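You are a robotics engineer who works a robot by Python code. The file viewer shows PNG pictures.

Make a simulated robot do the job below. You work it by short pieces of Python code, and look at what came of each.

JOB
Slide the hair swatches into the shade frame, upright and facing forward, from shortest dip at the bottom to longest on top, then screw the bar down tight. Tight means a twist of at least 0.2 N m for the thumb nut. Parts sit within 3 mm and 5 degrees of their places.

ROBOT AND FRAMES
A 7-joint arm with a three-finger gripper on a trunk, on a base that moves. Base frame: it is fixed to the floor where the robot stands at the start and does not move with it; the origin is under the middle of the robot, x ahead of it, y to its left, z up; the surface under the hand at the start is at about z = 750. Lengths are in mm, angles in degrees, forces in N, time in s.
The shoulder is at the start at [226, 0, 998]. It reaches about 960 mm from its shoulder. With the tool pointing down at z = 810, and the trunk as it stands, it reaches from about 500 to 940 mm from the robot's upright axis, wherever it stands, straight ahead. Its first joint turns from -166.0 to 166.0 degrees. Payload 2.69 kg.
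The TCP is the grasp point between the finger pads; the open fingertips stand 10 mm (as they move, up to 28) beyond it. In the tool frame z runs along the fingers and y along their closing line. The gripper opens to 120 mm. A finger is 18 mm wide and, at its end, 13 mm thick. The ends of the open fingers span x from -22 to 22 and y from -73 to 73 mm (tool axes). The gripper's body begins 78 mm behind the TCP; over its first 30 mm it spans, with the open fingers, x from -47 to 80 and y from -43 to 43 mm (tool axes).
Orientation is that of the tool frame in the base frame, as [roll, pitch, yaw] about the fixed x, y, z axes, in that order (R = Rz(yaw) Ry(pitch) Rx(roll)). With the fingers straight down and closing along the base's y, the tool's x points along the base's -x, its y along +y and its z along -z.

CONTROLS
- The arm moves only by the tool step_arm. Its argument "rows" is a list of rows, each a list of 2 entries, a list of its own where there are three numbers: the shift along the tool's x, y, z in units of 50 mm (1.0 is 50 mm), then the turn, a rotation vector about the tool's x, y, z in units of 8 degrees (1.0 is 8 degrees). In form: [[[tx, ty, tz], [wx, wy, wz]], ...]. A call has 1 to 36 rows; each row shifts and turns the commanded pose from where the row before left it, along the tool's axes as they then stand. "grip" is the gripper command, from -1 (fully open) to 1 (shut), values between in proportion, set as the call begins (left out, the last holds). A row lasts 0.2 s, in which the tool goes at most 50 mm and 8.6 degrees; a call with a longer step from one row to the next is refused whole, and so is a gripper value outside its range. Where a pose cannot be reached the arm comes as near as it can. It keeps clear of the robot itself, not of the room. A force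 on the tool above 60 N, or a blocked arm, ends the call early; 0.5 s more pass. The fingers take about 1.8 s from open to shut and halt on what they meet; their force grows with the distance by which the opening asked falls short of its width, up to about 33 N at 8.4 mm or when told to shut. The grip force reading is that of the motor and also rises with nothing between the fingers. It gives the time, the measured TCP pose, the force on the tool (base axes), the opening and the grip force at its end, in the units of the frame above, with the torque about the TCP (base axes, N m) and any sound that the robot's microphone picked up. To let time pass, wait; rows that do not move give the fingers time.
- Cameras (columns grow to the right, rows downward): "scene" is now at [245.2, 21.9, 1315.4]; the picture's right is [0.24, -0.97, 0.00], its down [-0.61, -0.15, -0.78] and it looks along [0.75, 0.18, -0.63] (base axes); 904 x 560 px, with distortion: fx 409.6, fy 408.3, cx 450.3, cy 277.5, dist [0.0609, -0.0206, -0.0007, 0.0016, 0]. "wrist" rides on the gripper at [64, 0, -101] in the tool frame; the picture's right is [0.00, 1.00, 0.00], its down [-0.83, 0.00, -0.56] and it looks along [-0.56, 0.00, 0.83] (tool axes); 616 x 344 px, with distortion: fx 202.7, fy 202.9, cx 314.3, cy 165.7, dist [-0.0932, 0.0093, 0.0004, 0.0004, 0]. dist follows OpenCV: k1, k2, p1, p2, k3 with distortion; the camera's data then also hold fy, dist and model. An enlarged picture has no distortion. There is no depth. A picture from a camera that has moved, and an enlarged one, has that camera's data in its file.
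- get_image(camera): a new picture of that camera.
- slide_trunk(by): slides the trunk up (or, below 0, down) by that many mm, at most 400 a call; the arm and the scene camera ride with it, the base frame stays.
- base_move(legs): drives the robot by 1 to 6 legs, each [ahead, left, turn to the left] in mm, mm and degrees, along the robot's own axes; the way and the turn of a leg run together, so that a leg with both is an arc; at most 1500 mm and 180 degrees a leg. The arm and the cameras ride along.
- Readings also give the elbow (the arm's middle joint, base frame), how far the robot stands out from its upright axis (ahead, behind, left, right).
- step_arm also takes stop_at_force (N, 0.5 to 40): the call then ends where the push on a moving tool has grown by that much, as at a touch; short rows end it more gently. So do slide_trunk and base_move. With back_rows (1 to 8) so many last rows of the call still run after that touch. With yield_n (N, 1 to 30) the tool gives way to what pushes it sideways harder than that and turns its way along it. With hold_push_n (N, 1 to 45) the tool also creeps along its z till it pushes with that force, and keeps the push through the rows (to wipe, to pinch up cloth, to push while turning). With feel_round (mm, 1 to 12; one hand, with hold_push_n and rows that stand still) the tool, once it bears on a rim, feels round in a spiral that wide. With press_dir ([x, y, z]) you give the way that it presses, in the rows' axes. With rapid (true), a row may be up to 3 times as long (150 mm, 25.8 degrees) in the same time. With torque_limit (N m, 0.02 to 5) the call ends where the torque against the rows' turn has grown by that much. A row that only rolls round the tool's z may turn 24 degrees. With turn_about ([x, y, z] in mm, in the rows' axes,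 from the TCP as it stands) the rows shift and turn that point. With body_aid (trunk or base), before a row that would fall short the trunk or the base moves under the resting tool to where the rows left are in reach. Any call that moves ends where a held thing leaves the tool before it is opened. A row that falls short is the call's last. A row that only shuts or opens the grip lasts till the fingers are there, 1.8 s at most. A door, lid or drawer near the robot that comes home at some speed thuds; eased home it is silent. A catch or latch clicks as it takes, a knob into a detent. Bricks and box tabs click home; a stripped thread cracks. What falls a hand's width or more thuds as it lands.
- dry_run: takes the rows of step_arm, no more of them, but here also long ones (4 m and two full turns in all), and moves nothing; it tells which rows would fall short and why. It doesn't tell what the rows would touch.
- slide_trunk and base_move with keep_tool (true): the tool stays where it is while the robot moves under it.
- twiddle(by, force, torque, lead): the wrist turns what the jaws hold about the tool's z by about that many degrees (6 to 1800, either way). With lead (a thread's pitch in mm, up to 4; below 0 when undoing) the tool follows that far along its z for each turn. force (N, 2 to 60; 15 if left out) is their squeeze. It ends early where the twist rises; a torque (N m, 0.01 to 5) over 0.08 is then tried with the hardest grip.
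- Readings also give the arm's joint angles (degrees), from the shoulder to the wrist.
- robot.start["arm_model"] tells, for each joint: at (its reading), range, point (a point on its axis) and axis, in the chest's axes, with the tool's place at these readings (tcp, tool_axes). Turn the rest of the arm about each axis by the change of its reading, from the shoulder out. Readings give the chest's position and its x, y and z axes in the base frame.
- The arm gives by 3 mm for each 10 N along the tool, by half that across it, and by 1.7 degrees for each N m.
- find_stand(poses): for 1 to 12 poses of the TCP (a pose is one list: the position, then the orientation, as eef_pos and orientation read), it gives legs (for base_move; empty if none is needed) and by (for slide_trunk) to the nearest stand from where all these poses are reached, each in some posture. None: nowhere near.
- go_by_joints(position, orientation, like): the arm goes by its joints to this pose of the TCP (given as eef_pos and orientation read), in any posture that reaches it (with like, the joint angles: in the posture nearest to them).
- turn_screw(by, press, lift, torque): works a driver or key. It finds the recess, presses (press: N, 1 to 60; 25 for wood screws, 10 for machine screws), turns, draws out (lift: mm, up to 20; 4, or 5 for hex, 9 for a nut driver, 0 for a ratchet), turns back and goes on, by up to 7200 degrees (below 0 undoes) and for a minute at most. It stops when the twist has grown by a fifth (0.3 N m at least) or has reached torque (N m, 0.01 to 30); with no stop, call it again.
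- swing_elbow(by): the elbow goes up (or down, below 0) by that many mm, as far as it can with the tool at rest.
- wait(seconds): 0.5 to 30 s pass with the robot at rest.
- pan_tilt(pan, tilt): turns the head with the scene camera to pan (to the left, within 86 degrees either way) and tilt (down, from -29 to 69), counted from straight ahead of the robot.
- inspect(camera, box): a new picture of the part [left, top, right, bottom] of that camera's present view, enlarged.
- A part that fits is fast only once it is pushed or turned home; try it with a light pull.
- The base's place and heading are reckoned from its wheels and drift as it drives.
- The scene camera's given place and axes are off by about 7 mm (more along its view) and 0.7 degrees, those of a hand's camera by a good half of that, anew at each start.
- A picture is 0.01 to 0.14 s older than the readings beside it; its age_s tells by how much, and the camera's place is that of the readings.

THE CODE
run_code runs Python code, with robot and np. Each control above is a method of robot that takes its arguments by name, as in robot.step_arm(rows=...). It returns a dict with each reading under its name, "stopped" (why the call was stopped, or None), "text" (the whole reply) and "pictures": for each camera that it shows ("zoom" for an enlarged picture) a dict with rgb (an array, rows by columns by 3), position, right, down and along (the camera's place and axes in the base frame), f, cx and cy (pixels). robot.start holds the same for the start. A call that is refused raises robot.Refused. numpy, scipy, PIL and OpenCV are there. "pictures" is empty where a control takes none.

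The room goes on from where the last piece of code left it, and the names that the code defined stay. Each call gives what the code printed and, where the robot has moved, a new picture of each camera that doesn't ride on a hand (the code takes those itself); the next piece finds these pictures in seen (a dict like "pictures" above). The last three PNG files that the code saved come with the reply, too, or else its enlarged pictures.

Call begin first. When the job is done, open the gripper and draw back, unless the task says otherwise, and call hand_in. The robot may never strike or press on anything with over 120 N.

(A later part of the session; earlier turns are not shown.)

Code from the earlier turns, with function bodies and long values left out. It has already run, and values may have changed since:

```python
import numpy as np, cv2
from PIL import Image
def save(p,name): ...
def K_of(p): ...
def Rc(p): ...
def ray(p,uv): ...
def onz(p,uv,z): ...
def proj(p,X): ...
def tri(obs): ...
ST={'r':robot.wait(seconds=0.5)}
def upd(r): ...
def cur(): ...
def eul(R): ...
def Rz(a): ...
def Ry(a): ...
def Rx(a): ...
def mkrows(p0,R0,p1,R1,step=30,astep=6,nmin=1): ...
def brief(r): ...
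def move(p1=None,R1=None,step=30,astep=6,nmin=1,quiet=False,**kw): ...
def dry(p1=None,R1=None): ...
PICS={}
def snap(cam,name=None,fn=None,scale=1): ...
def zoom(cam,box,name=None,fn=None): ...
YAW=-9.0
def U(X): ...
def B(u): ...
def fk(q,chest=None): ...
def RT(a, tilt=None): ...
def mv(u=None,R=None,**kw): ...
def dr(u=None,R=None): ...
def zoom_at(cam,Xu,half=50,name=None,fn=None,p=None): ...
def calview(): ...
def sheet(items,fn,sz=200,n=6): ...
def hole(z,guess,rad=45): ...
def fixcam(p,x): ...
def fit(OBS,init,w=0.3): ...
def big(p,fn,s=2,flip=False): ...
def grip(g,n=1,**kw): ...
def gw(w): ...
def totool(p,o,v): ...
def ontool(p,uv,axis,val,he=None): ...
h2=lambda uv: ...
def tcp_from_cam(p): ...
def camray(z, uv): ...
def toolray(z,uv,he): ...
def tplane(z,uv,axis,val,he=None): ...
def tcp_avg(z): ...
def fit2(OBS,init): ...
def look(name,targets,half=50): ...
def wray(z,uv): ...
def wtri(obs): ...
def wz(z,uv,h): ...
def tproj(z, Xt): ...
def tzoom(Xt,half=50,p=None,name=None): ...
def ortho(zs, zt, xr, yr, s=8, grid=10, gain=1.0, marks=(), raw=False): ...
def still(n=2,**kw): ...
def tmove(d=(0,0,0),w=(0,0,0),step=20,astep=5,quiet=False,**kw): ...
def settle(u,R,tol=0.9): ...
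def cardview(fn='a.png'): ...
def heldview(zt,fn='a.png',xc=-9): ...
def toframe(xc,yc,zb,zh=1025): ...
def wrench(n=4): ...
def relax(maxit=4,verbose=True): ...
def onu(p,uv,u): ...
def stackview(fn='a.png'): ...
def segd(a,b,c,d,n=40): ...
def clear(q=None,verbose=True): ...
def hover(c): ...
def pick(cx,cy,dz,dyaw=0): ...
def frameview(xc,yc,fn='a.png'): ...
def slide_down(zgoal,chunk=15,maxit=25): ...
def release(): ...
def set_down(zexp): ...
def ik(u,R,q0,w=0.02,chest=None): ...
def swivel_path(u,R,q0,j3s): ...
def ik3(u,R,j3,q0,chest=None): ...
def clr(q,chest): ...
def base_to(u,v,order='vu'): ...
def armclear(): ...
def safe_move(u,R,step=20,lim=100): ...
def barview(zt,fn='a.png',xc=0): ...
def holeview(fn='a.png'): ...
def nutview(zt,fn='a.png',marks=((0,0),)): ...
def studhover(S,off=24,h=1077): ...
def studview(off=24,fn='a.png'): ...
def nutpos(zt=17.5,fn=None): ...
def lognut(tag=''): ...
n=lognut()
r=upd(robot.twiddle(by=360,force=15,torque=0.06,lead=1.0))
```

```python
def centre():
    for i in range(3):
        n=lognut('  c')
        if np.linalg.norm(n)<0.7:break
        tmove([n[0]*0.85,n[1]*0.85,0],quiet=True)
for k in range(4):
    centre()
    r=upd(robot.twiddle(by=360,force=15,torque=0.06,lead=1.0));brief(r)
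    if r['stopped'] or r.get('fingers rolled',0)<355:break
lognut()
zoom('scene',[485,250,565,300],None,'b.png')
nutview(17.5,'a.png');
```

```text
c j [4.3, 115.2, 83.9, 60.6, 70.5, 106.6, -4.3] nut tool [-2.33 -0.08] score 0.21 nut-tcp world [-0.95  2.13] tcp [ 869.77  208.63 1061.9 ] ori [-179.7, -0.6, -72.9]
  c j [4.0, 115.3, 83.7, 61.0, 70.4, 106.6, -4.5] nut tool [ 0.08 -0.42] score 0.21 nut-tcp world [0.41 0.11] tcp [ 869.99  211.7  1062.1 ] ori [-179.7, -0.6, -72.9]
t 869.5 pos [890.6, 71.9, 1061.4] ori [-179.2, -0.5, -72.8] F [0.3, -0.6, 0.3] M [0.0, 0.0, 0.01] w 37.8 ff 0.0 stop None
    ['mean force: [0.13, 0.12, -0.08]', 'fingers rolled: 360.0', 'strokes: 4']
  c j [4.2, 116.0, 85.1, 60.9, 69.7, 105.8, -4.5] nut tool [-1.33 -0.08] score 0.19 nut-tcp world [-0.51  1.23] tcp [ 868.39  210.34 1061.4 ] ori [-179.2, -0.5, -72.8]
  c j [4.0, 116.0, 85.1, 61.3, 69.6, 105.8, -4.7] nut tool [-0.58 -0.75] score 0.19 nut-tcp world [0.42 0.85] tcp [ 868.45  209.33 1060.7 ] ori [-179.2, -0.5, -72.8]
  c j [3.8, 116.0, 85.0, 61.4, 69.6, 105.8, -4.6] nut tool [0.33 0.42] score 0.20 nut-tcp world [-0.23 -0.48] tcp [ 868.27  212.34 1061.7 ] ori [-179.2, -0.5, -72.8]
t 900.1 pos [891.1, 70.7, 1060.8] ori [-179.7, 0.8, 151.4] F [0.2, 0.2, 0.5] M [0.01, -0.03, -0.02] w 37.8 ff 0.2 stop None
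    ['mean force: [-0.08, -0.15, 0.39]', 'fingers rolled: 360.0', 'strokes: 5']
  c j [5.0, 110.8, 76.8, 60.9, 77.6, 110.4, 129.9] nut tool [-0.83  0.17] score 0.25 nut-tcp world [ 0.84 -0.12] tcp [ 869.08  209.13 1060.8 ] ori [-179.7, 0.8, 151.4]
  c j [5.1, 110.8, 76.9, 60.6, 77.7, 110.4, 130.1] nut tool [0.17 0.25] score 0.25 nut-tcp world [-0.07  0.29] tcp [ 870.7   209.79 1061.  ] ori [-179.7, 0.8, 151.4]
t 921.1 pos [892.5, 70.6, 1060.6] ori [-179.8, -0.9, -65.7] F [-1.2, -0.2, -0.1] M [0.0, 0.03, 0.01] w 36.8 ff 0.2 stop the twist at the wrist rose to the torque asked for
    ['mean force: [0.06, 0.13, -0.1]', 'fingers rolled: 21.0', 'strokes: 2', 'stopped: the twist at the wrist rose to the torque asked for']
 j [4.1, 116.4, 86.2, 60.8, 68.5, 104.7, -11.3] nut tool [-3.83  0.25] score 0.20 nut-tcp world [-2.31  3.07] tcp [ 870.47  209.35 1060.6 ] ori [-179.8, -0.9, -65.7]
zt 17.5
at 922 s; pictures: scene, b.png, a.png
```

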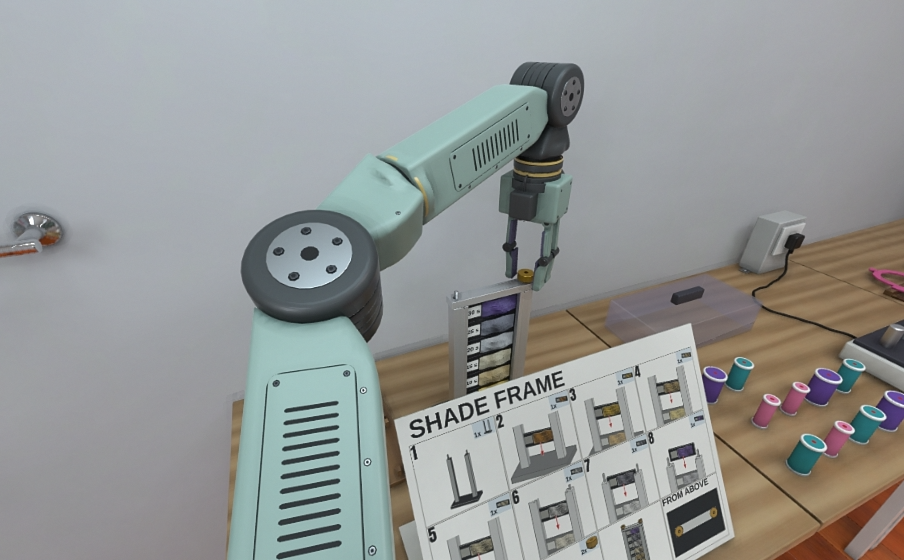

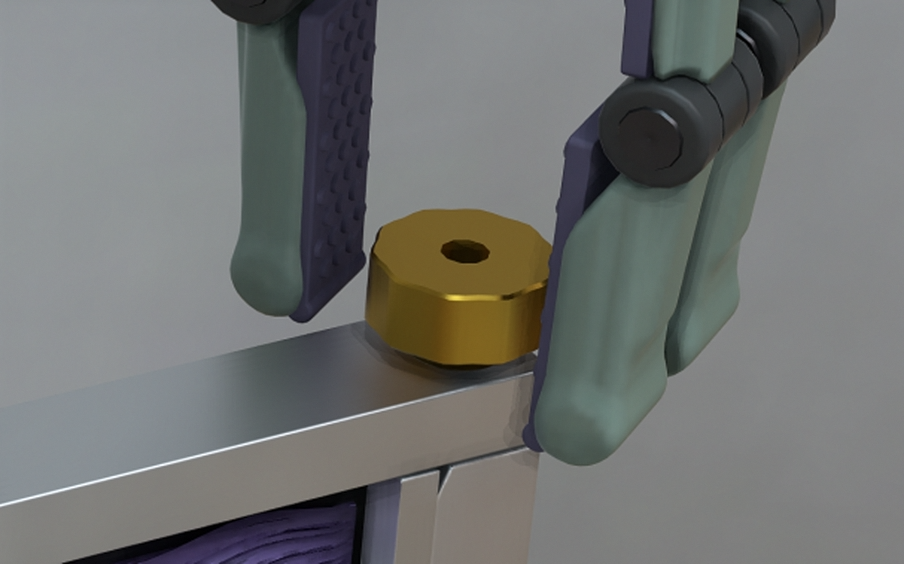

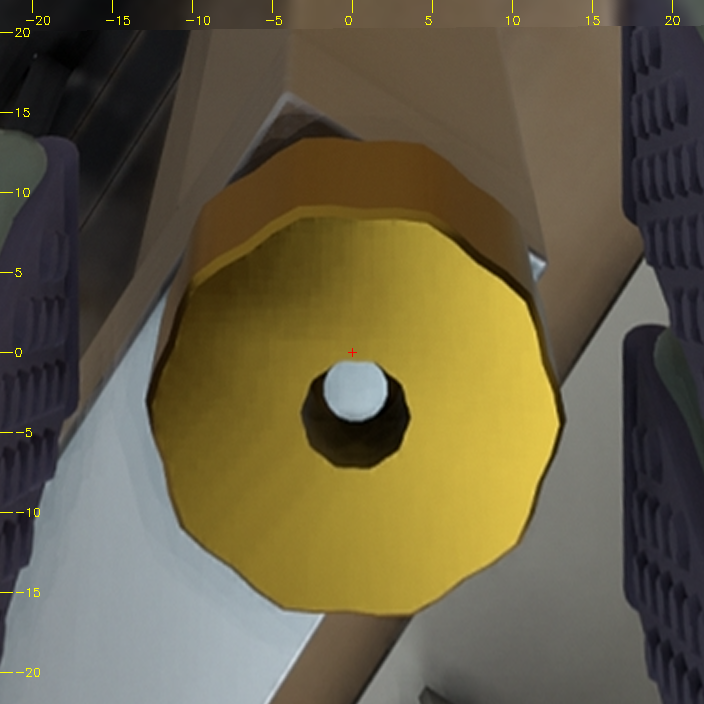

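```python
def nutphase(n,zt=17.5):
    p=snap('wrist');p['Rb']=Rc(p);z=tzoom([0,0,zt],50,p)
    o,xs,ys=ortho([p,z],zt,(-20,20),(-20,20),s=12,raw=True)
    g=cv2.GaussianBlur(o.astype(np.float32),(0,0),1.5);gold=g[...,0]-g[...,2]*1.3
    gx=cv2.Sobel(gold,cv2.CV_32F,1,0);gy=cv2.Sobel(gold,cv2.CV_32F,0,1)
    X,Y=np.meshgrid(xs,ys,indexing='ij');rr=np.hypot(X-n[0],Y-n[1])
    m=(rr>11.7)&(rr<13.6)&(X<n[0]-2)
    ang=np.arctan2(gx,-gy)   # normal angle from tool x toward tool y
    w=(gx**2+gy**2)*m
    c=(w*np.exp(10j*ang)).sum()/w.sum()
    a=np.degrees(np.angle(c))/10   # flats' normals at a mod 36
    return (a-90+18)%36-18,abs(c)
def level():
    p0,R0=cur();a=np.degrees(np.arctan2(R0[1,0],R0[0,0]))-YAW
    mv(None,RT(a),quiet=True)
grip(gw(40));level();centre()
n,_=nutpos();ph=nutphase(n);print(ph)
tmove([0,0,0],[0,0,ph[0]],quiet=True);centre();n,_=nutpos();print(nutphase(n))
nutview(17.5,'a.png');print(cur()[0][2])
```

```text
c j [4.9, 116.4, 86.7, 59.6, 68.4, 105.7, -10.8] nut tool [-3.83  0.25] score 0.20 nut-tcp world [-2.32  3.06] tcp [ 870.1   207.16 1059.4 ] ori [-179.8, 0.0, -65.6]
  c j [4.3, 116.5, 86.4, 60.6, 68.2, 105.6, -11.3] nut tool [-0.25 -0.5 ] score 0.21 nut-tcp world [0.28 0.48] tcp [ 867.59  210.92 1060.  ] ori [-179.8, 0.0, -65.7]
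(np.float32(-15.142029), np.float32(0.6446828))
  c j [4.1, 117.2, 87.6, 60.8, 66.8, 104.7, -26.2] nut tool [-0.25 -0.08] score 0.21 nut-tcp world [-0.13  0.23] tcp [ 867.82  210.75 1059.9 ] ori [-180.0, -0.1, -50.4]
(np.float32(-0.15151978), np.float32(0.615546))
zt 17.5
1059.9
at 927 s; pictures: scene, a.png
```

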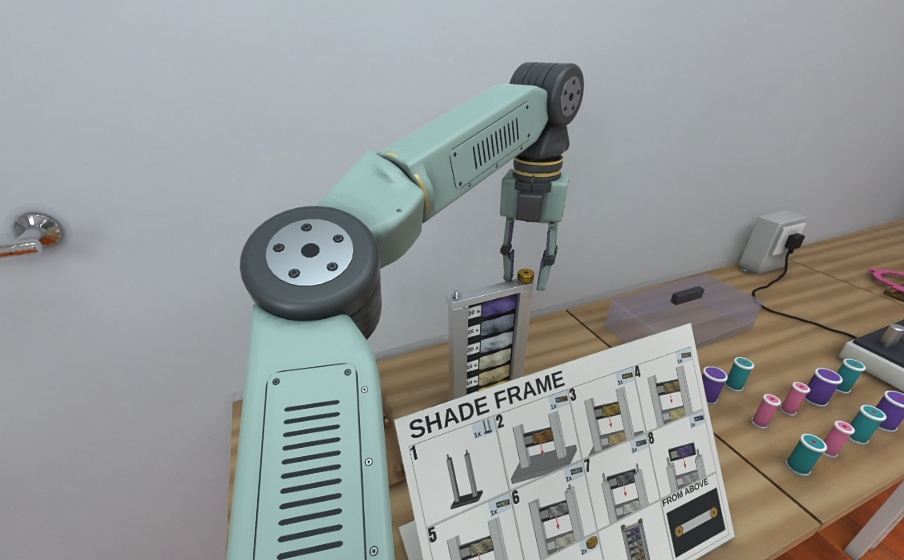

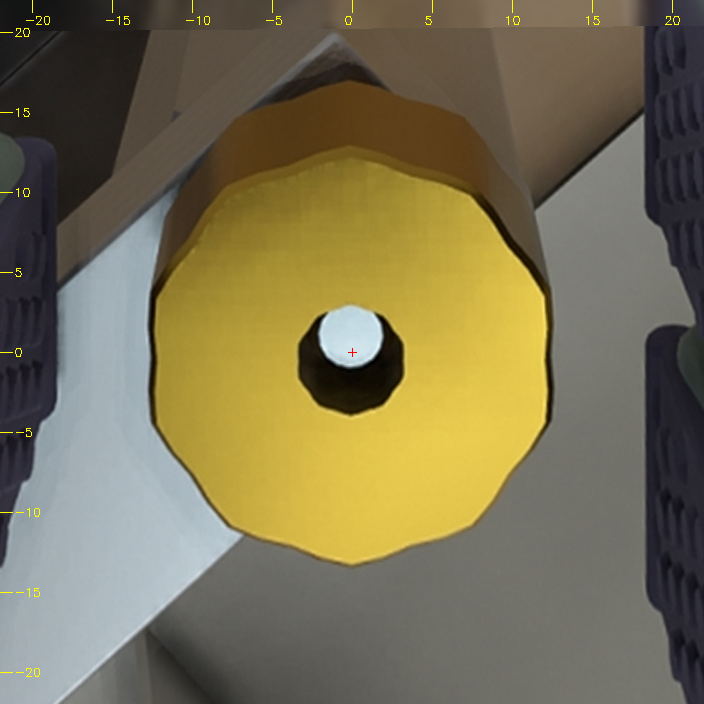

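```python
def wavg(n=4):
    Fs=[];Ms=[]
    for i in range(n):
        r=still(1);R=cur()[1];Fs.append(np.array(r['contact_force'])@R);Ms.append(np.array(r['moment'])@R)
        if 'heard' in r['text']:print(r['text'].split('heard')[1])
    return np.mean(Fs,0),np.mean(Ms,0)
def tighten(goal=0.3,step=4,maxdeg=100):
    tot=0
    while tot<maxdeg:
        r=tmove([0,0,0],[0,0,step],quiet=True);tot+=step
        if 'heard' in r['text']:print(r['text'])
        F,M=wavg(3);print('  turned',tot,'yaw',ST['r']['orientation'][2],'F',F,'M',M,'w',ST['r']['grip_width'])
        if -M[2]>=goal:return True
        if np.hypot(F[0],F[1])>1.5 or abs(F[2])>2.5: tmove(np.clip(F*[0.2,0.2,0.2],-0.7,0.7),quiet=True)
    return False
print('open',wavg(4))
grip(gw(28));grip(gw(21));grip(1);relax(3)
print(wavg(4))
print(tighten(0.3,4,60))
zoom('scene',[435,245,565,325],None,'b.png')
nutview(17.5,'a.png');
```

```text
open (array([-0.53,  0.05, -0.2 ]), array([-0.01, -0.01, -0.  ]))
   z 1060.0 F [ 0.09 -0.21 -0.16] M [ 0.03 -0.02  0.02]
(array([ 0.28,  0.29, -0.02]), array([-0.01,  0.  , -0.01]))
  turned 4 yaw -54.3 F [-0.54 -0.22 -0.4 ] M [ 0.02 -0.   -0.02] w 24.7
  turned 8 yaw -58.4 F [ 1.35  2.2  -0.13] M [ 0.03  0.03 -0.04] w 24.7
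  turned 12 yaw -62.1 F [-1.56 -2.68 -0.7 ] M [-0.05  0.02 -0.05] w 24.7
  turned 16 yaw -66.4 F [-1.53 -2.16 -0.37] M [-0.01 -0.   -0.07] w 24.7
  turned 20 yaw -70.5 F [-1.33 -1.64 -0.6 ] M [ 0.01 -0.04 -0.06] w 24.7
  turned 24 yaw -74.4 F [-1.06 -0.4  -0.  ] M [ 0.01  0.02 -0.05] w 24.7
  turned 28 yaw -78.4 F [-0.56  0.26 -0.1 ] M [ 0.02  0.01 -0.06] w 24.7
  turned 32 yaw -82.5 F [ 0.26 -0.67  0.1 ] M [ 0.01 -0.   -0.06] w 24.7
  turned 36 yaw -86.4 F [ 0.41 -0.21  0.2 ] M [ 0.04 -0.01 -0.07] w 24.7
  turned 40 yaw -90.3 F [ 0.56 -0.37 -0.06] M [ 0.01 -0.   -0.06] w 24.7
  turned 44 yaw -94.3 F [ 2.41  1.36 -0.4 ] M [ 0.    0.01 -0.06] w 24.7
  turned 48 yaw -98.1 F [-0.23 -0.17  0.37] M [ 0.01  0.01 -0.07] w 24.7
  turned 52 yaw -102.3 F [-0.15 -0.52 -0.36] M [ 0.02 -0.01 -0.11] w 24.7
  turned 56 yaw -106.3 F [ 0.06 -0.02 -0.27] M [-0.01  0.04 -0.06] w 24.7
  turned 60 yaw -110.3 F [-0.34 -0.16  0.27] M [ 0.01 -0.01 -0.07] w 24.7
False
zt 17.5
at 956 s; pictures: scene, b.png, a.png
```

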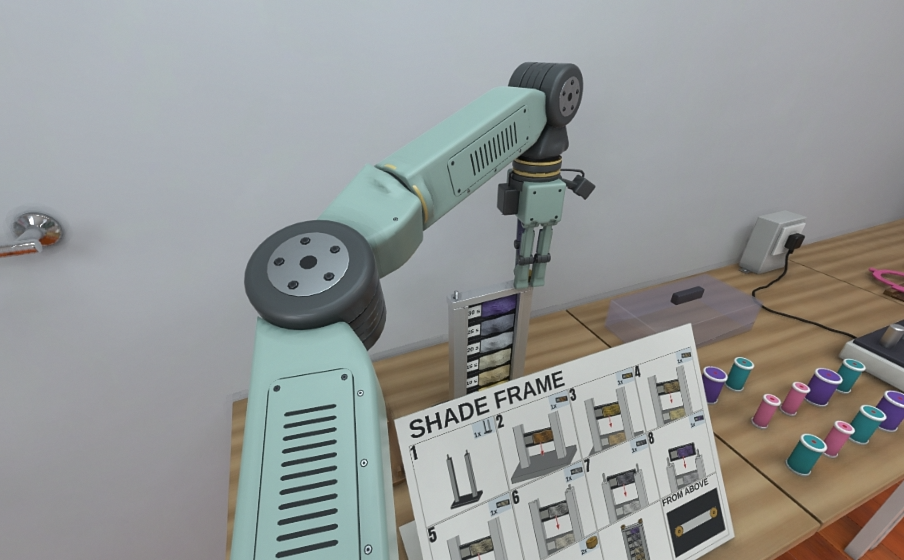

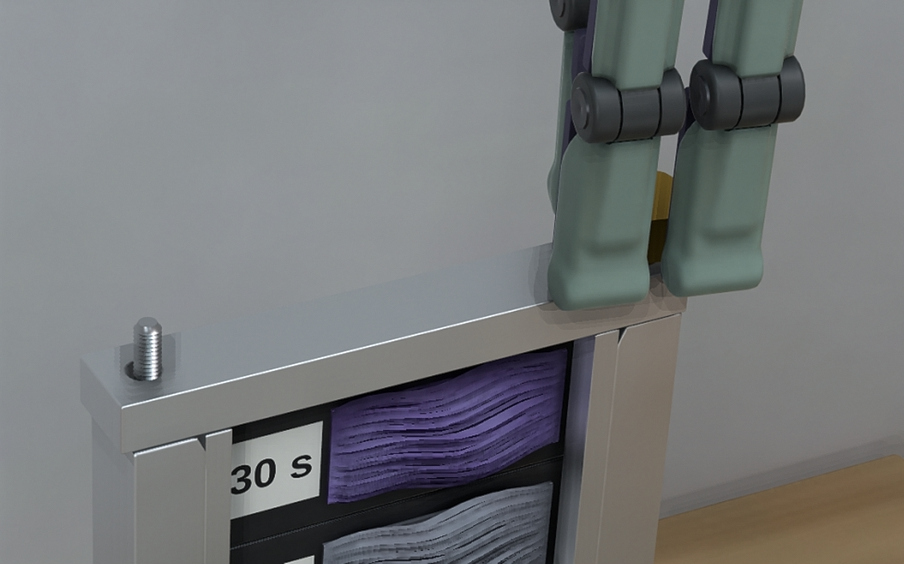

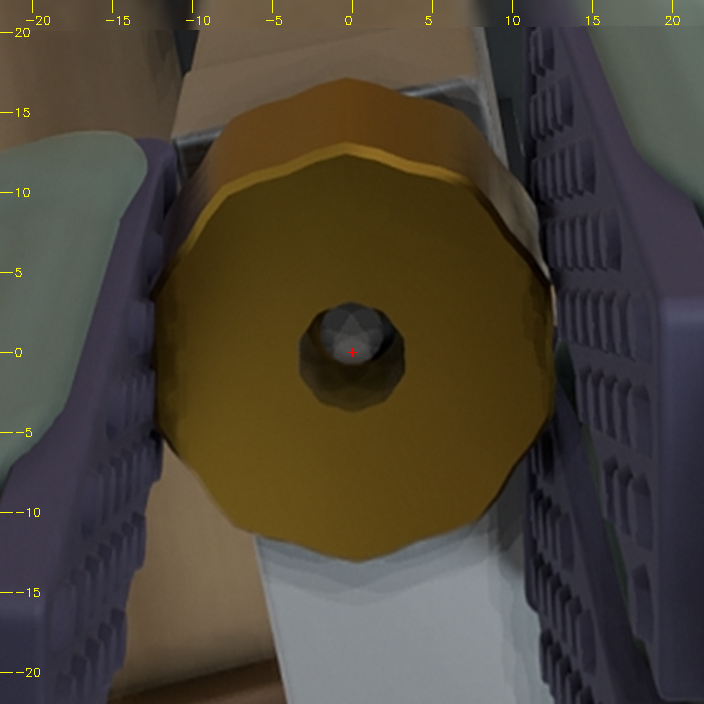

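```python
print(ST['r']['joint angles'])
print(tighten(0.28,6,120))
zoom('scene',[435,245,565,325],None,'b.png')
nutview(17.5,'a.png');
```

```text
[4.3, 114.2, 82.6, 60.7, 71.8, 107.5, 32.7]
  turned 6 yaw -116.3 F [-3.13 -0.31  0.13] M [ 0.01 -0.01 -0.1 ] w 24.7
  turned 12 yaw -122.4 F [-0.19 -3.67  0.11] M [-0.01  0.01 -0.09] w 24.7
  turned 18 yaw -128.2 F [ 0.01 -0.52 -0.77] M [ 0.02  0.02 -0.08] w 24.7
  turned 24 yaw -134.1 F [ 0.07 -0.12 -0.07] M [-0.  -0.  -0.1] w 24.7
  turned 30 yaw -140.1 F [-0.31 -3.21  0.17] M [ 0.01 -0.02 -0.09] w 24.7
  turned 36 yaw -146.0 F [-2.41 -1.79  0.15] M [-0.01 -0.02 -0.11] w 24.7
  turned 42 yaw -152.3 F [0.47 1.19 1.43] M [-0.02  0.03 -0.12] w 24.7
  turned 48 yaw -158.2 F [ 0.58 -3.78  1.28] M [-0.03  0.   -0.11] w 24.7
  turned 54 yaw -164.1 F [1.09 2.25 1.97] M [ 0.05 -0.02 -0.16] w 24.7
  turned 60 yaw -170.2 F [ 2.33 -1.72  0.37] M [-0.02 -0.   -0.16] w 24.7
  turned 66 yaw -176.2 F [ 1.85 -1.78  0.21] M [-0.1   0.07 -0.07] w 24.7
  turned 72 yaw 177.8 F [ 2.36 -1.92 -0.43] M [ 0.01  0.13 -0.06] w 24.7
  turned 78 yaw 171.7 F [ 2.84 -3.17  0.98] M [-0.04  0.04 -0.12] w 24.7
  turned 84 yaw 165.9 F [4.06 1.94 0.33] M [ 0.01  0.02 -0.09] w 24.7
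  turned 90 yaw 160.0 F [-2.46 -1.2  -0.23] M [-0.06 -0.02 -0.23] w 24.7
  turned 96 yaw 153.8 F [ 0.63  0.36 -1.3 ] M [-0.15  0.04 -0.09] w 24.7
  turned 102 yaw 147.8 F [ 4.11  0.77 -1.11] M [-0.    0.11 -0.09] w 24.7
  turned 108 yaw 142.0 F [-0.12  0.77 -0.7 ] M [-0.01 -0.   -0.09] w 24.7
  turned 114 yaw 136.1 F [ 1.11 -0.05  0.47] M [ 0.02  0.08 -0.28] w 24.7
True
zt 17.5
at 992 s; pictures: scene, b.png, a.png
```

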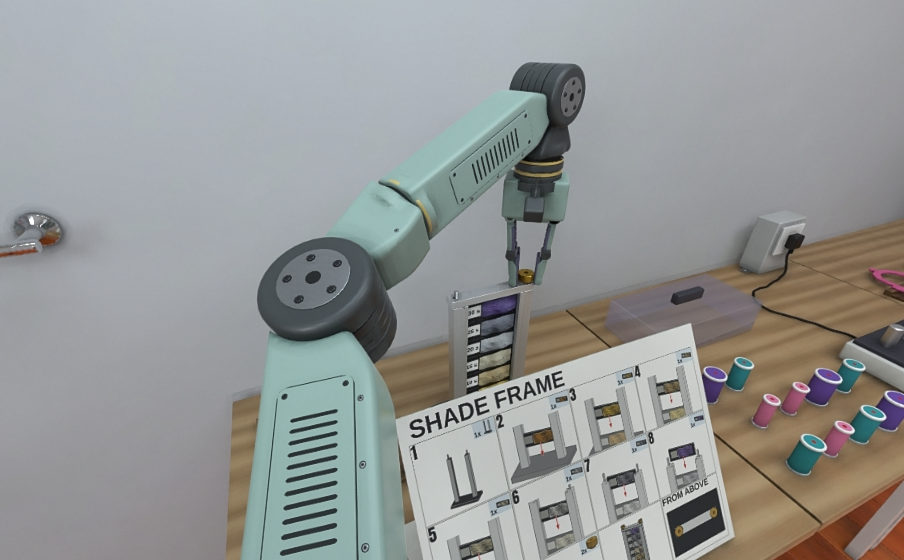

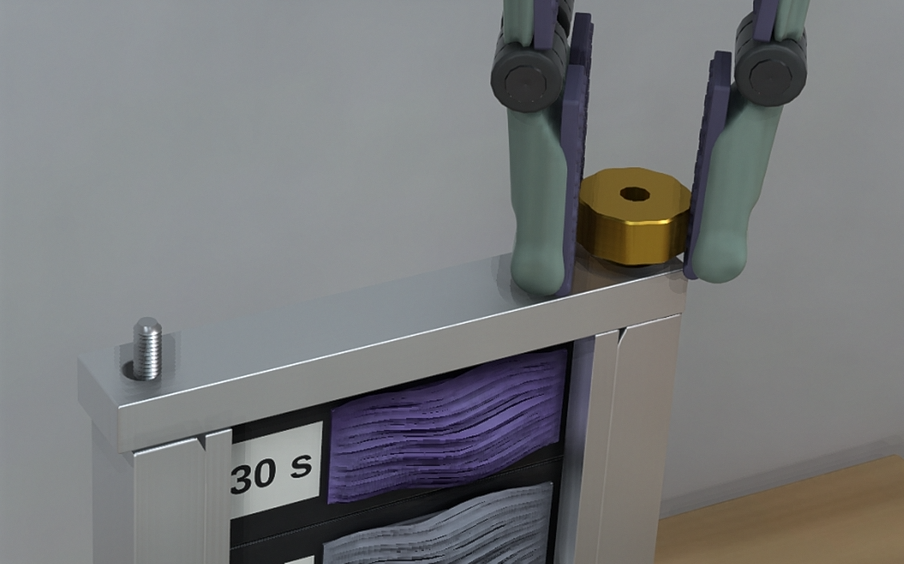

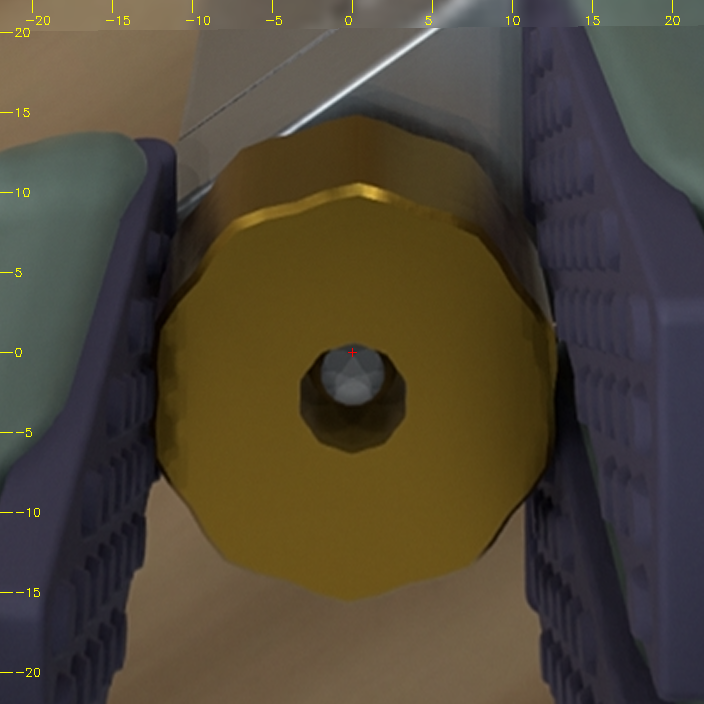

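```python
grip(gw(40));still(2)
n,_=nutpos();print('after opening',n,nutphase(n))
tmove([n[0],n[1],0],quiet=True)
tmove([0,0,0],[0,0,-144],astep=8,quiet=True);level();centre()
n,_=nutpos();ph=nutphase(n);print(ph);tmove([0,0,0],[0,0,float(ph[0])],quiet=True);centre()
grip(gw(28));grip(gw(21));grip(1);relax(3)
n,_=nutpos();print('gripped',n,nutphase(n),ST['r']['finger_force'],cur()[0][2])
for i in range(6):
    r=tmove([0,0,0],[0,0,4],quiet=True);m0=(np.array(r['moment'])@cur()[1])[2]
    F,M=wavg(2);n,_=nutpos();ph=nutphase(n)
    print(4*i+4,'yaw',ST['r']['orientation'][2],'m0 %.2f'%m0,'F',F,'M',M,'nut',n,'phase %.1f %.2f'%ph,'w',ST['r']['grip_width'],ST['r']['finger_force'])
nutview(17.5,'a.png');
```

```text
after opening [-1.67 -0.17] (np.float32(0.80656433), np.float32(0.60555243))
  c j [4.9, 115.7, 85.5, 59.8, 69.4, 106.2, 3.7] nut tool [-3.58  0.  ] score 0.23 nut-tcp world [-1.14  3.4 ] tcp [ 869.23  208.85 1059.9 ] ori [-179.9, -0.1, -80.5]
  c j [3.9, 115.8, 85.2, 61.1, 69.2, 106.1, 3.3] nut tool [ 0.75 -0.33] score 0.25 nut-tcp world [ 0.55 -0.61] tcp [ 867.37  212.91 1060.3 ] ori [-179.9, -0.1, -80.5]
  c j [3.9, 115.8, 85.2, 61.1, 69.2, 106.1, 3.3] nut tool [ 0.58 -0.08] score 0.24 nut-tcp world [ 0.26 -0.53] tcp [ 867.37  212.91 1060.3 ] ori [-179.9, -0.1, -80.5]
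(np.float32(0.78131104), np.float32(0.56426954))
  c j [4.2, 115.7, 85.2, 60.7, 69.3, 106.1, 3.9] nut tool [-0.83  0.  ] score 0.23 nut-tcp world [-0.26  0.79] tcp [ 867.9   211.47 1058.3 ] ori [-179.9, 0.0, -81.1]
  c j [4.1, 115.7, 85.2, 60.7, 69.3, 106.1, 3.9] nut tool [0.   0.58] score 0.23 nut-tcp world [-0.56 -0.18] tcp [ 869.26  211.89 1058.9 ] ori [-179.9, 0.0, -81.1]
   z 1060.2 F [ 0.15  0.71 -0.2 ] M [ 0.1  -0.01  0.01]
   z 1060.2 F [0.1  0.39 0.09] M [ 0.   -0.01 -0.01]
gripped [ 0.   -0.08] (np.float32(0.27589417), np.float32(0.580017)) 31.2 1060.2
4 yaw -84.9 m0 -0.22 F [-1.13  0.3   0.7 ] M [ 0.02 -0.01 -0.17] nut [0.75 0.  ] phase -2.6 0.57 w 25.0 31.5
8 yaw -88.9 m0 -0.24 F [ 0.21 -0.35 -0.2 ] M [ 0.    0.05 -0.12] nut [0.08 0.17] phase -5.8 0.55 w 25.0 30.8
12 yaw -93.0 m0 -0.23 F [ 2.68 -2.44 -0.48] M [-0.01  0.05 -0.13] nut [-0.58  0.33] phase -9.4 0.58 w 25.0 31.0
16 yaw -96.6 m0 -0.28 F [ 3.7  -3.7  -0.17] M [-0.01  0.05 -0.16] nut [-1.08  0.42] phase -12.5 0.58 w 25.0 30.6
20 yaw -101.0 m0 -0.24 F [ 4.14 -1.21  0.66] M [ 0.07  0.08 -0.13] nut [-1.58  0.5 ] phase -16.1 0.56 w 25.0 30.2
24 yaw -104.5 m0 -0.35 F [ 5.35 -3.29 -0.38] M [ 0.01 -0.02 -0.25] nut [-1.67  0.42] phase 17.8 0.58 w 25.0 30.4
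zt 17.5
at 1014 s; pictures: scene, a.png
```

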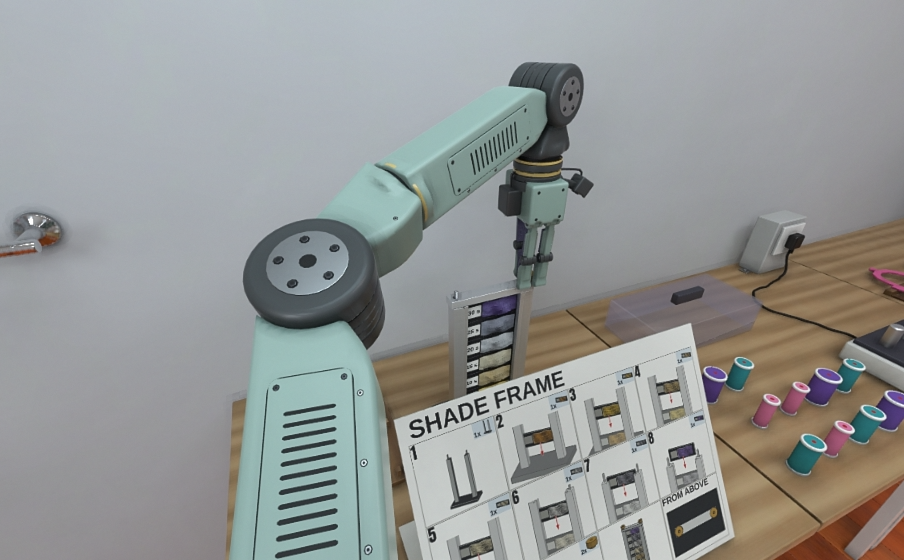

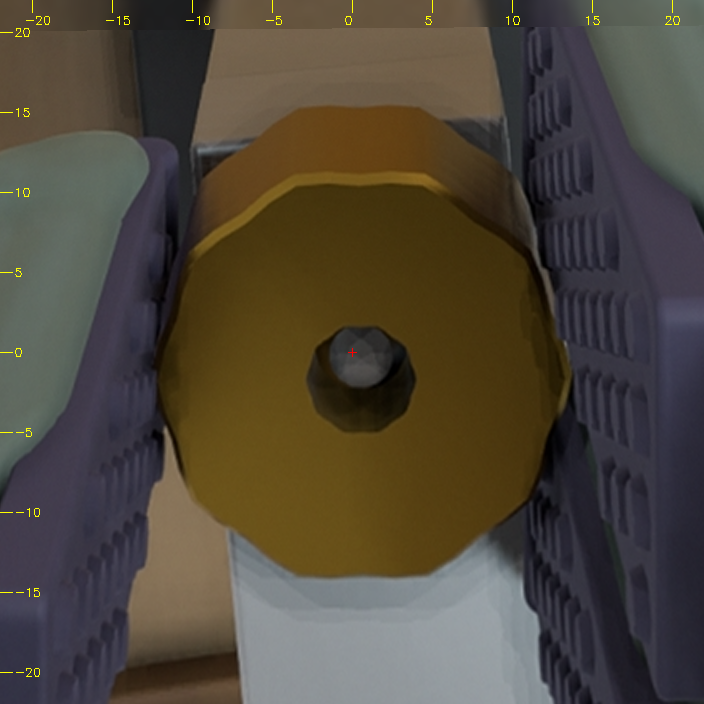

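```python
def nutangle():
    n,_=nutpos();ph=nutphase(n);y=ST['r']['orientation'][2]
    return (y-float(ph[0]))%36
def square():
    grip(gw(38));level();centre()
    n,_=nutpos();ph=nutphase(n);tmove([0,0,0],[0,0,float(ph[0])],quiet=True);centre()
square();print('nut angle',nutangle(),cur()[0][2])
r=upd(robot.twiddle(by=60,force=40,torque=0.35,lead=1.0));brief(r)
centre();print('nut angle',nutangle())
zoom('scene',[435,245,565,325],None,'b.png')
nutview(17.5,'a.png');
```

```text
c j [4.5, 114.6, 83.4, 60.3, 71.1, 107.6, 27.8] nut tool [1.   0.17] score 0.25 nut-tcp world [-0.27 -0.98] tcp [ 867.81  212.67 1060.5 ] ori [179.9, 0.3, -105.1]
  c j [4.6, 114.6, 83.4, 60.3, 71.1, 107.6, 27.7] nut tool [ 0.   -0.08] score 0.25 nut-tcp world [ 0.08 -0.01] tcp [ 867.88  210.36 1060.2 ] ori [179.9, 0.3, -105.1]
  c j [4.8, 113.9, 82.1, 60.2, 72.4, 108.4, 44.6] nut tool [-0.5  -0.83] score 0.25 nut-tcp world [0.96 0.13] tcp [ 867.36  209.77 1060.5 ] ori [179.8, 0.4, -122.3]
  c j [5.0, 113.9, 82.2, 59.9, 72.5, 108.4, 44.8] nut tool [-0.58  0.25] score 0.25 nut-tcp world [0.   0.63] tcp [ 868.18  211.01 1059.1 ] ori [179.8, 0.4, -122.3]
nut angle 22.093325805664065 1059.1
t 1034.6 pos [890.4, 72.5, 1060.4] ori [179.8, -0.1, -131.0] F [-0.7, -0.8, -0.5] M [0.02, 0.05, -0.01] w 37.7 ff 0.0 stop the twist at the wrist rose to the torque asked for
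    ['mean force: [-0.01, -0.1, -0.05]', 'fingers rolled: 47.0', 'strokes: 2', 'stopped: the twist at the wrist rose to the torque asked for']
  c j [4.9, 113.5, 81.5, 60.2, 72.8, 108.5, 53.1] nut tool [-1.83  0.08] score 0.25 nut-tcp world [0.9 1.6] tcp [ 868.1  210.9 1060.4] ori [179.8, -0.1, -131.0]
  c j [4.6, 113.5, 81.4, 60.3, 72.8, 108.5, 53.3] nut tool [ 0.17 -0.25] score 0.25 nut-tcp world [ 0.12 -0.27] tcp [ 868.89  211.02 1060.5 ] ori [179.8, -0.1, -131.0]
nut angle 10.61517333984375
zt 17.5
at 1037 s; pictures: scene, b.png, a.png
```

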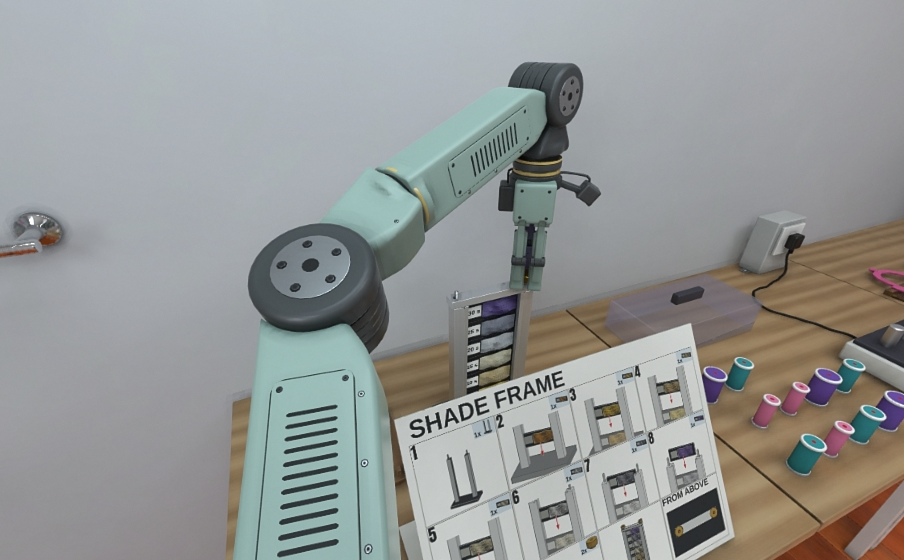

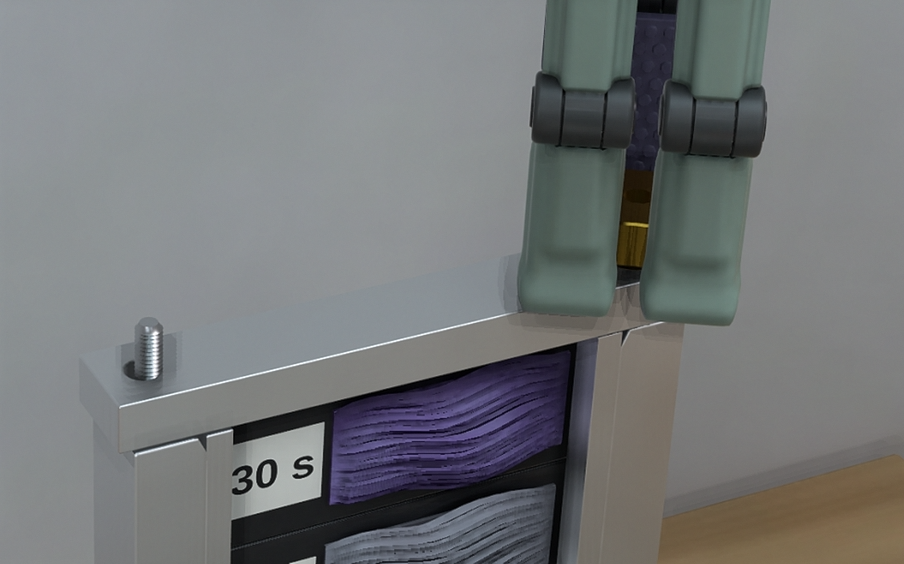

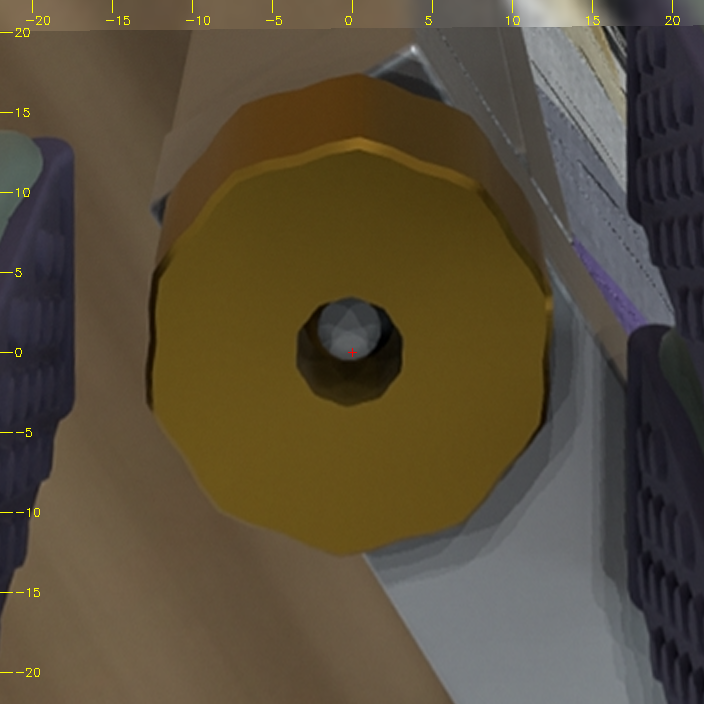

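```python
tmove([0,0,-36],step=10,stop_at_force=4,quiet=True)
mv([850,330,1098],RT(-90),quiet=True,step=20)
upd(robot.pan_tilt(pan=-10,tilt=45))
dr([720,560,1090],RT(0))
mv([720,560,1090],RT(0),step=20);clear()
p,zs=look('wn2',[[716,533,763],[705,462,1015]],60);big(p,'a.png')
if zs[1] is not None: big(zs[1],'b.png')
big(zs[0],'c.png')
```

```text
every row is in reach
t 1044.7 pos [802.0, 440.5, 1089.0] ori [179.9, -0.3, -9.1] F [-0.2, -0.4, -0.9] M [0.03, 0.01, -0.01] w 37.7 ff 0.0 stop None
    ["joints allow a turn about the tool's z of: [240.0, -10.0]"]
    U [ 723.22  560.54 1089.  ] q [-67.7, 118.1, 55.6, 114.8, 49.1, 104.5, -60.5] elbowU [ 530.    847.14 1209.1 ]
   axis distances [(('hand', 'sheet top'), 187), (('hand', 'sheet left'), 187), (('upper', 'sheet left'), 300), (('hand', 'postL'), 306)] elbow [ 528.35  847.6  1211.36]
at 1045 s; pictures: scene, a.png, b.png, c.png
```

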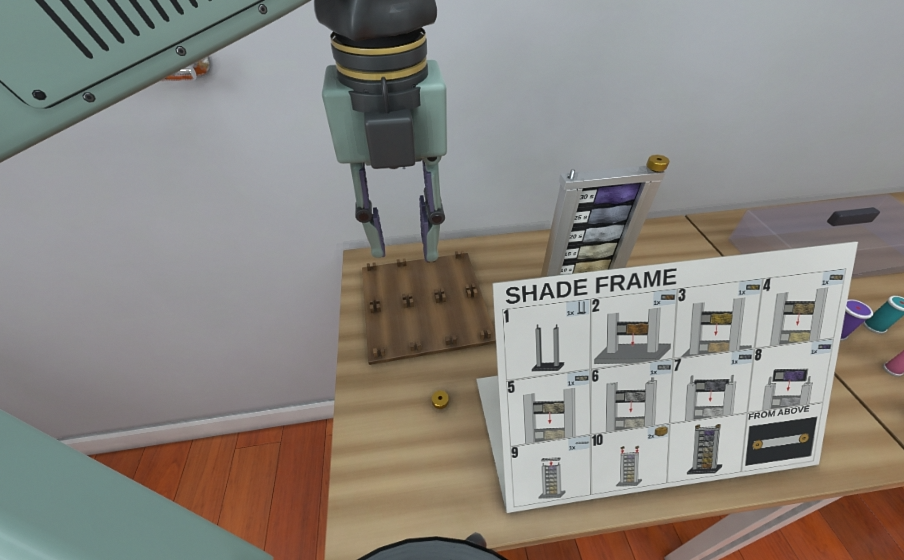

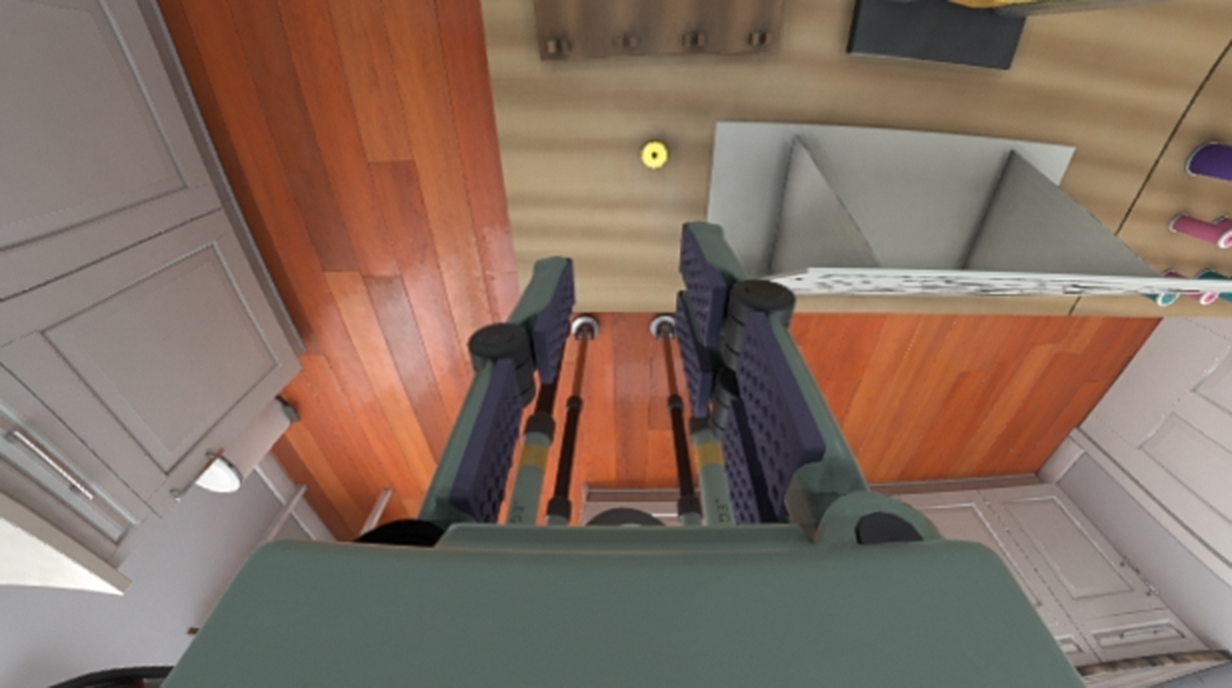

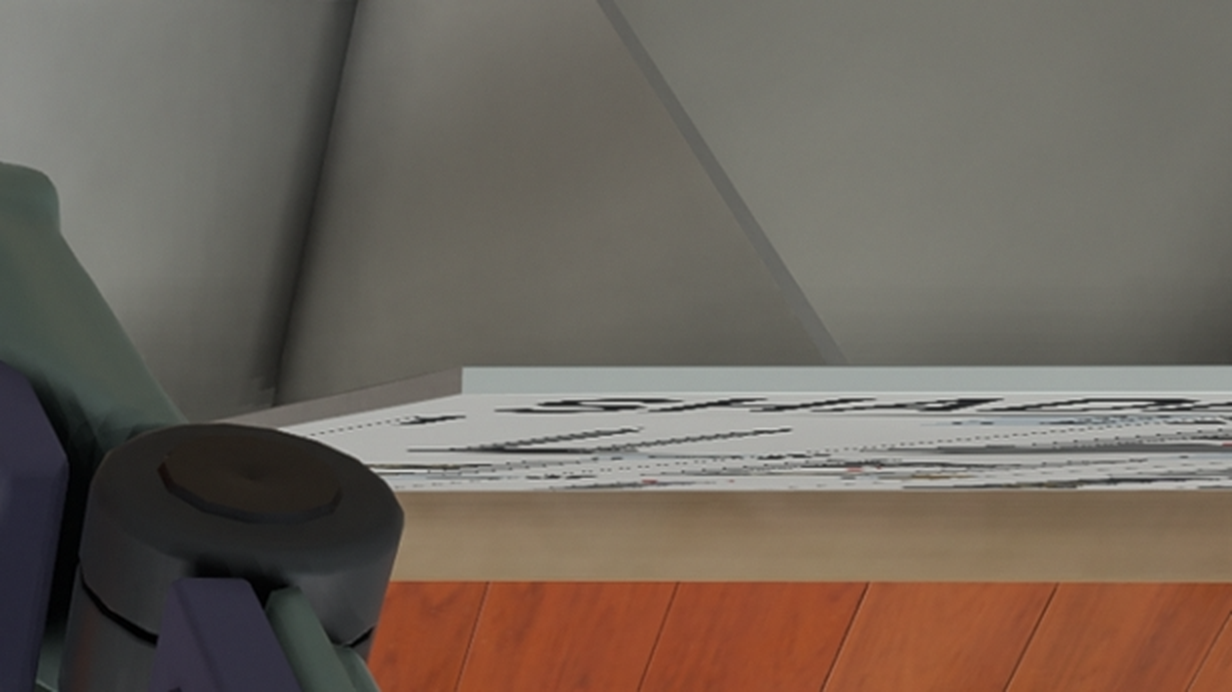

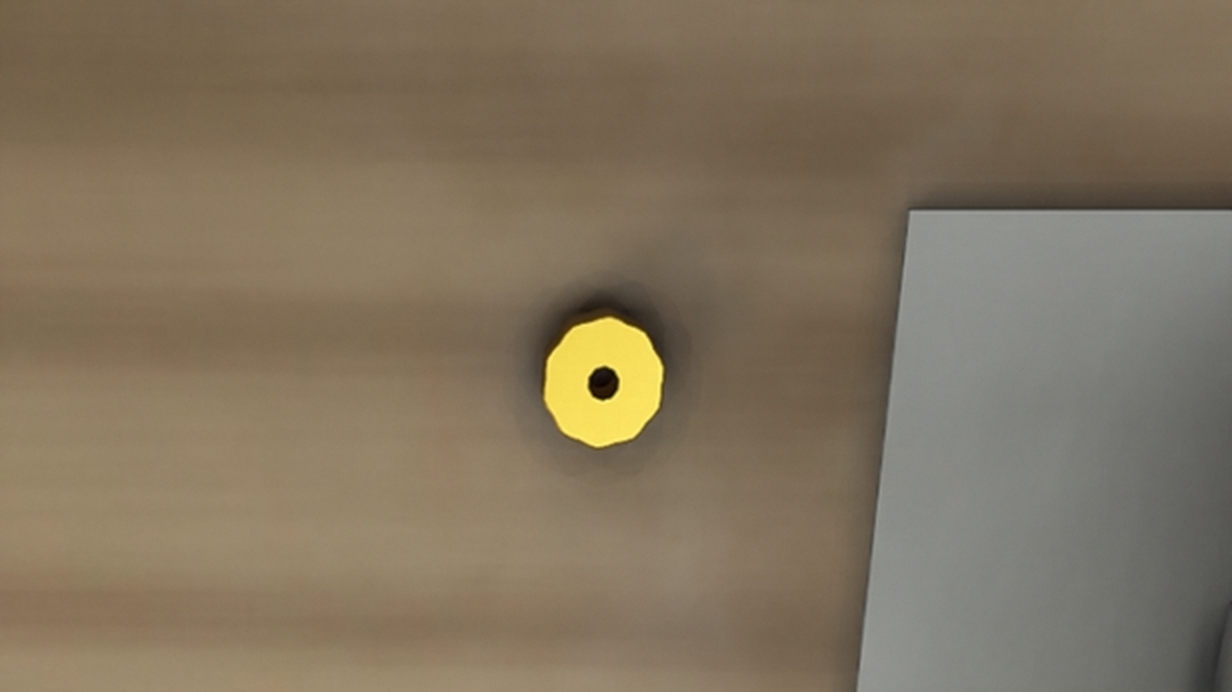

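```python
N2=wz(PICS['wn2_0'],h2((603.5,383)),763.5);print('nut2',N2,'corner',wz(PICS['wn2_1'],h2((462,380)),1015),'foot',wz(PICS['wn2_0'],h2((909,210)),753))
mv([N2[0],N2[1]+25,950],RT(0),step=15,stop_at_force=8,quiet=True,grip=gw(40));clear()
mv([N2[0],N2[1]+25,812],RT(0),step=15,stop_at_force=8);clear()
zoom('scene',[330,200,570,350],'zs_gap','b.png')
```

```text
nut2 [714.72 532.66 763.5 ] corner [ 705.93  471.87 1015.  ] foot [745.89 471.27 753.  ]
   axis distances [(('hand', 'sheet top'), 95), (('hand', 'sheet left'), 95), (('fore', 'sheet top'), 195), (('fore', 'sheet left'), 195)] elbow [ 535.15  871.58 1163.03]
t 1057.0 pos [791.5, 442.0, 812.8] ori [179.9, 0.2, -8.9] F [-0.8, 0.3, -0.5] M [-0.01, 0.04, 0.01] w 39.7 ff 0.0 stop None
    ["joints allow a turn about the tool's z of: [240.0, -100.0]"]
    U [712.61 560.38 812.8 ] q [-66.6, 102.8, 90.4, 137.9, 81.4, 80.3, -69.9] elbowU [ 558.43  879.28 1102.3 ]
   axis distances [(('hand', 'sheet top'), 97), (('hand', 'sheet left'), 97), (('fore', 'sheet top'), 103), (('fore', 'sheet left'), 103)] elbow [ 556.66  880.9  1103.34]
at 1057 s; pictures: scene, b.png
```

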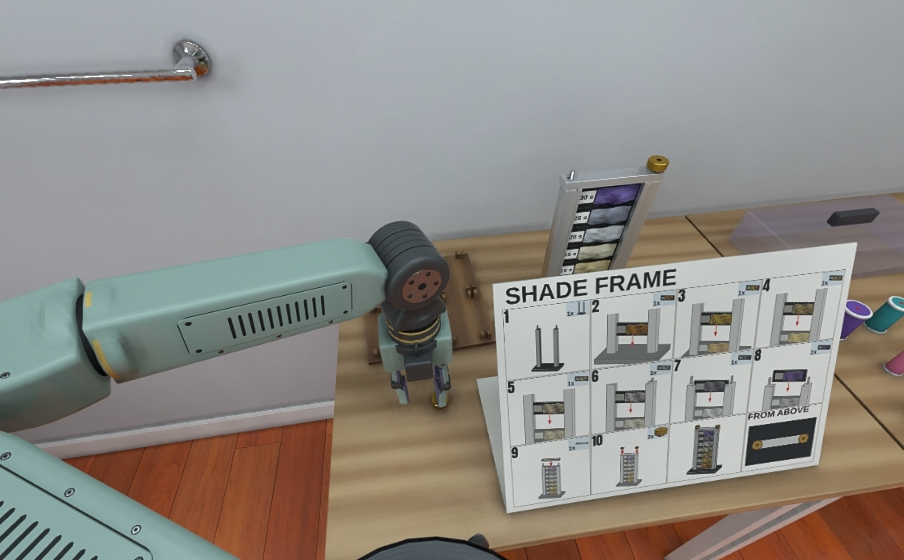

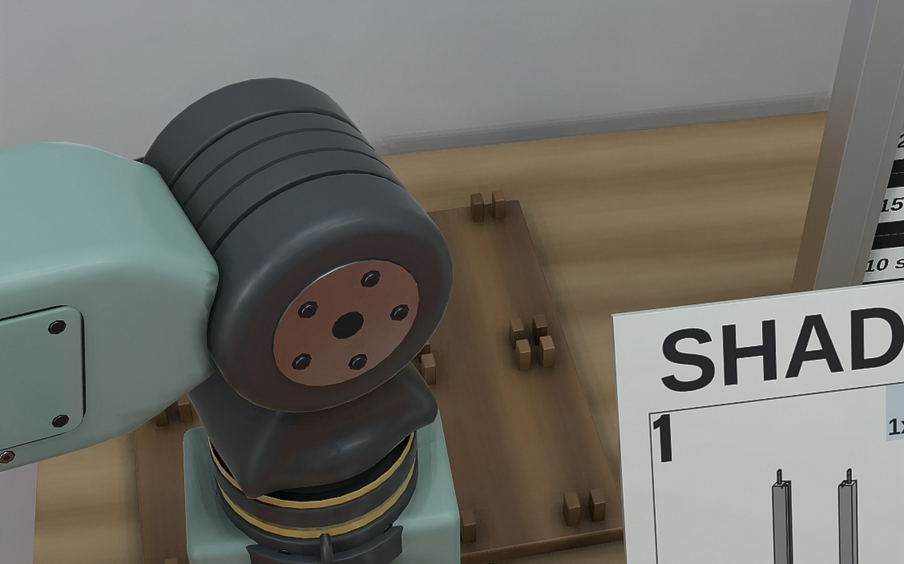

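```python
mv([N2[0],N2[1]+0.5,812],RT(0),step=5,stop_at_force=4);still(2)
zoom('scene',[400,220,560,320],'zs_gap','b.png')
p,z,zt=nutview(763.3);n,_=nutpos(zt);print(n,nutphase(n,zt))
```

```text
t 1058.6 pos [787.5, 413.9, 811.7] ori [179.9, 0.2, -9.1] F [0.0, -0.8, -0.6] M [0.0, -0.02, -0.04] w 39.7 ff 0.0 stop None
    ["joints allow a turn about the tool's z of: [240.0, -100.0]"]
    U [713.06 532.   811.7 ] q [-61.2, 103.0, 91.0, 137.3, 81.5, 79.8, -74.1] elbowU [ 585.35  865.93 1104.5 ]
zt 47.93840432222646
[ 1.17 -1.83] (np.float32(3.2455597), np.float32(0.62671024))
at 1060 s; pictures: scene, b.png, a.png
```

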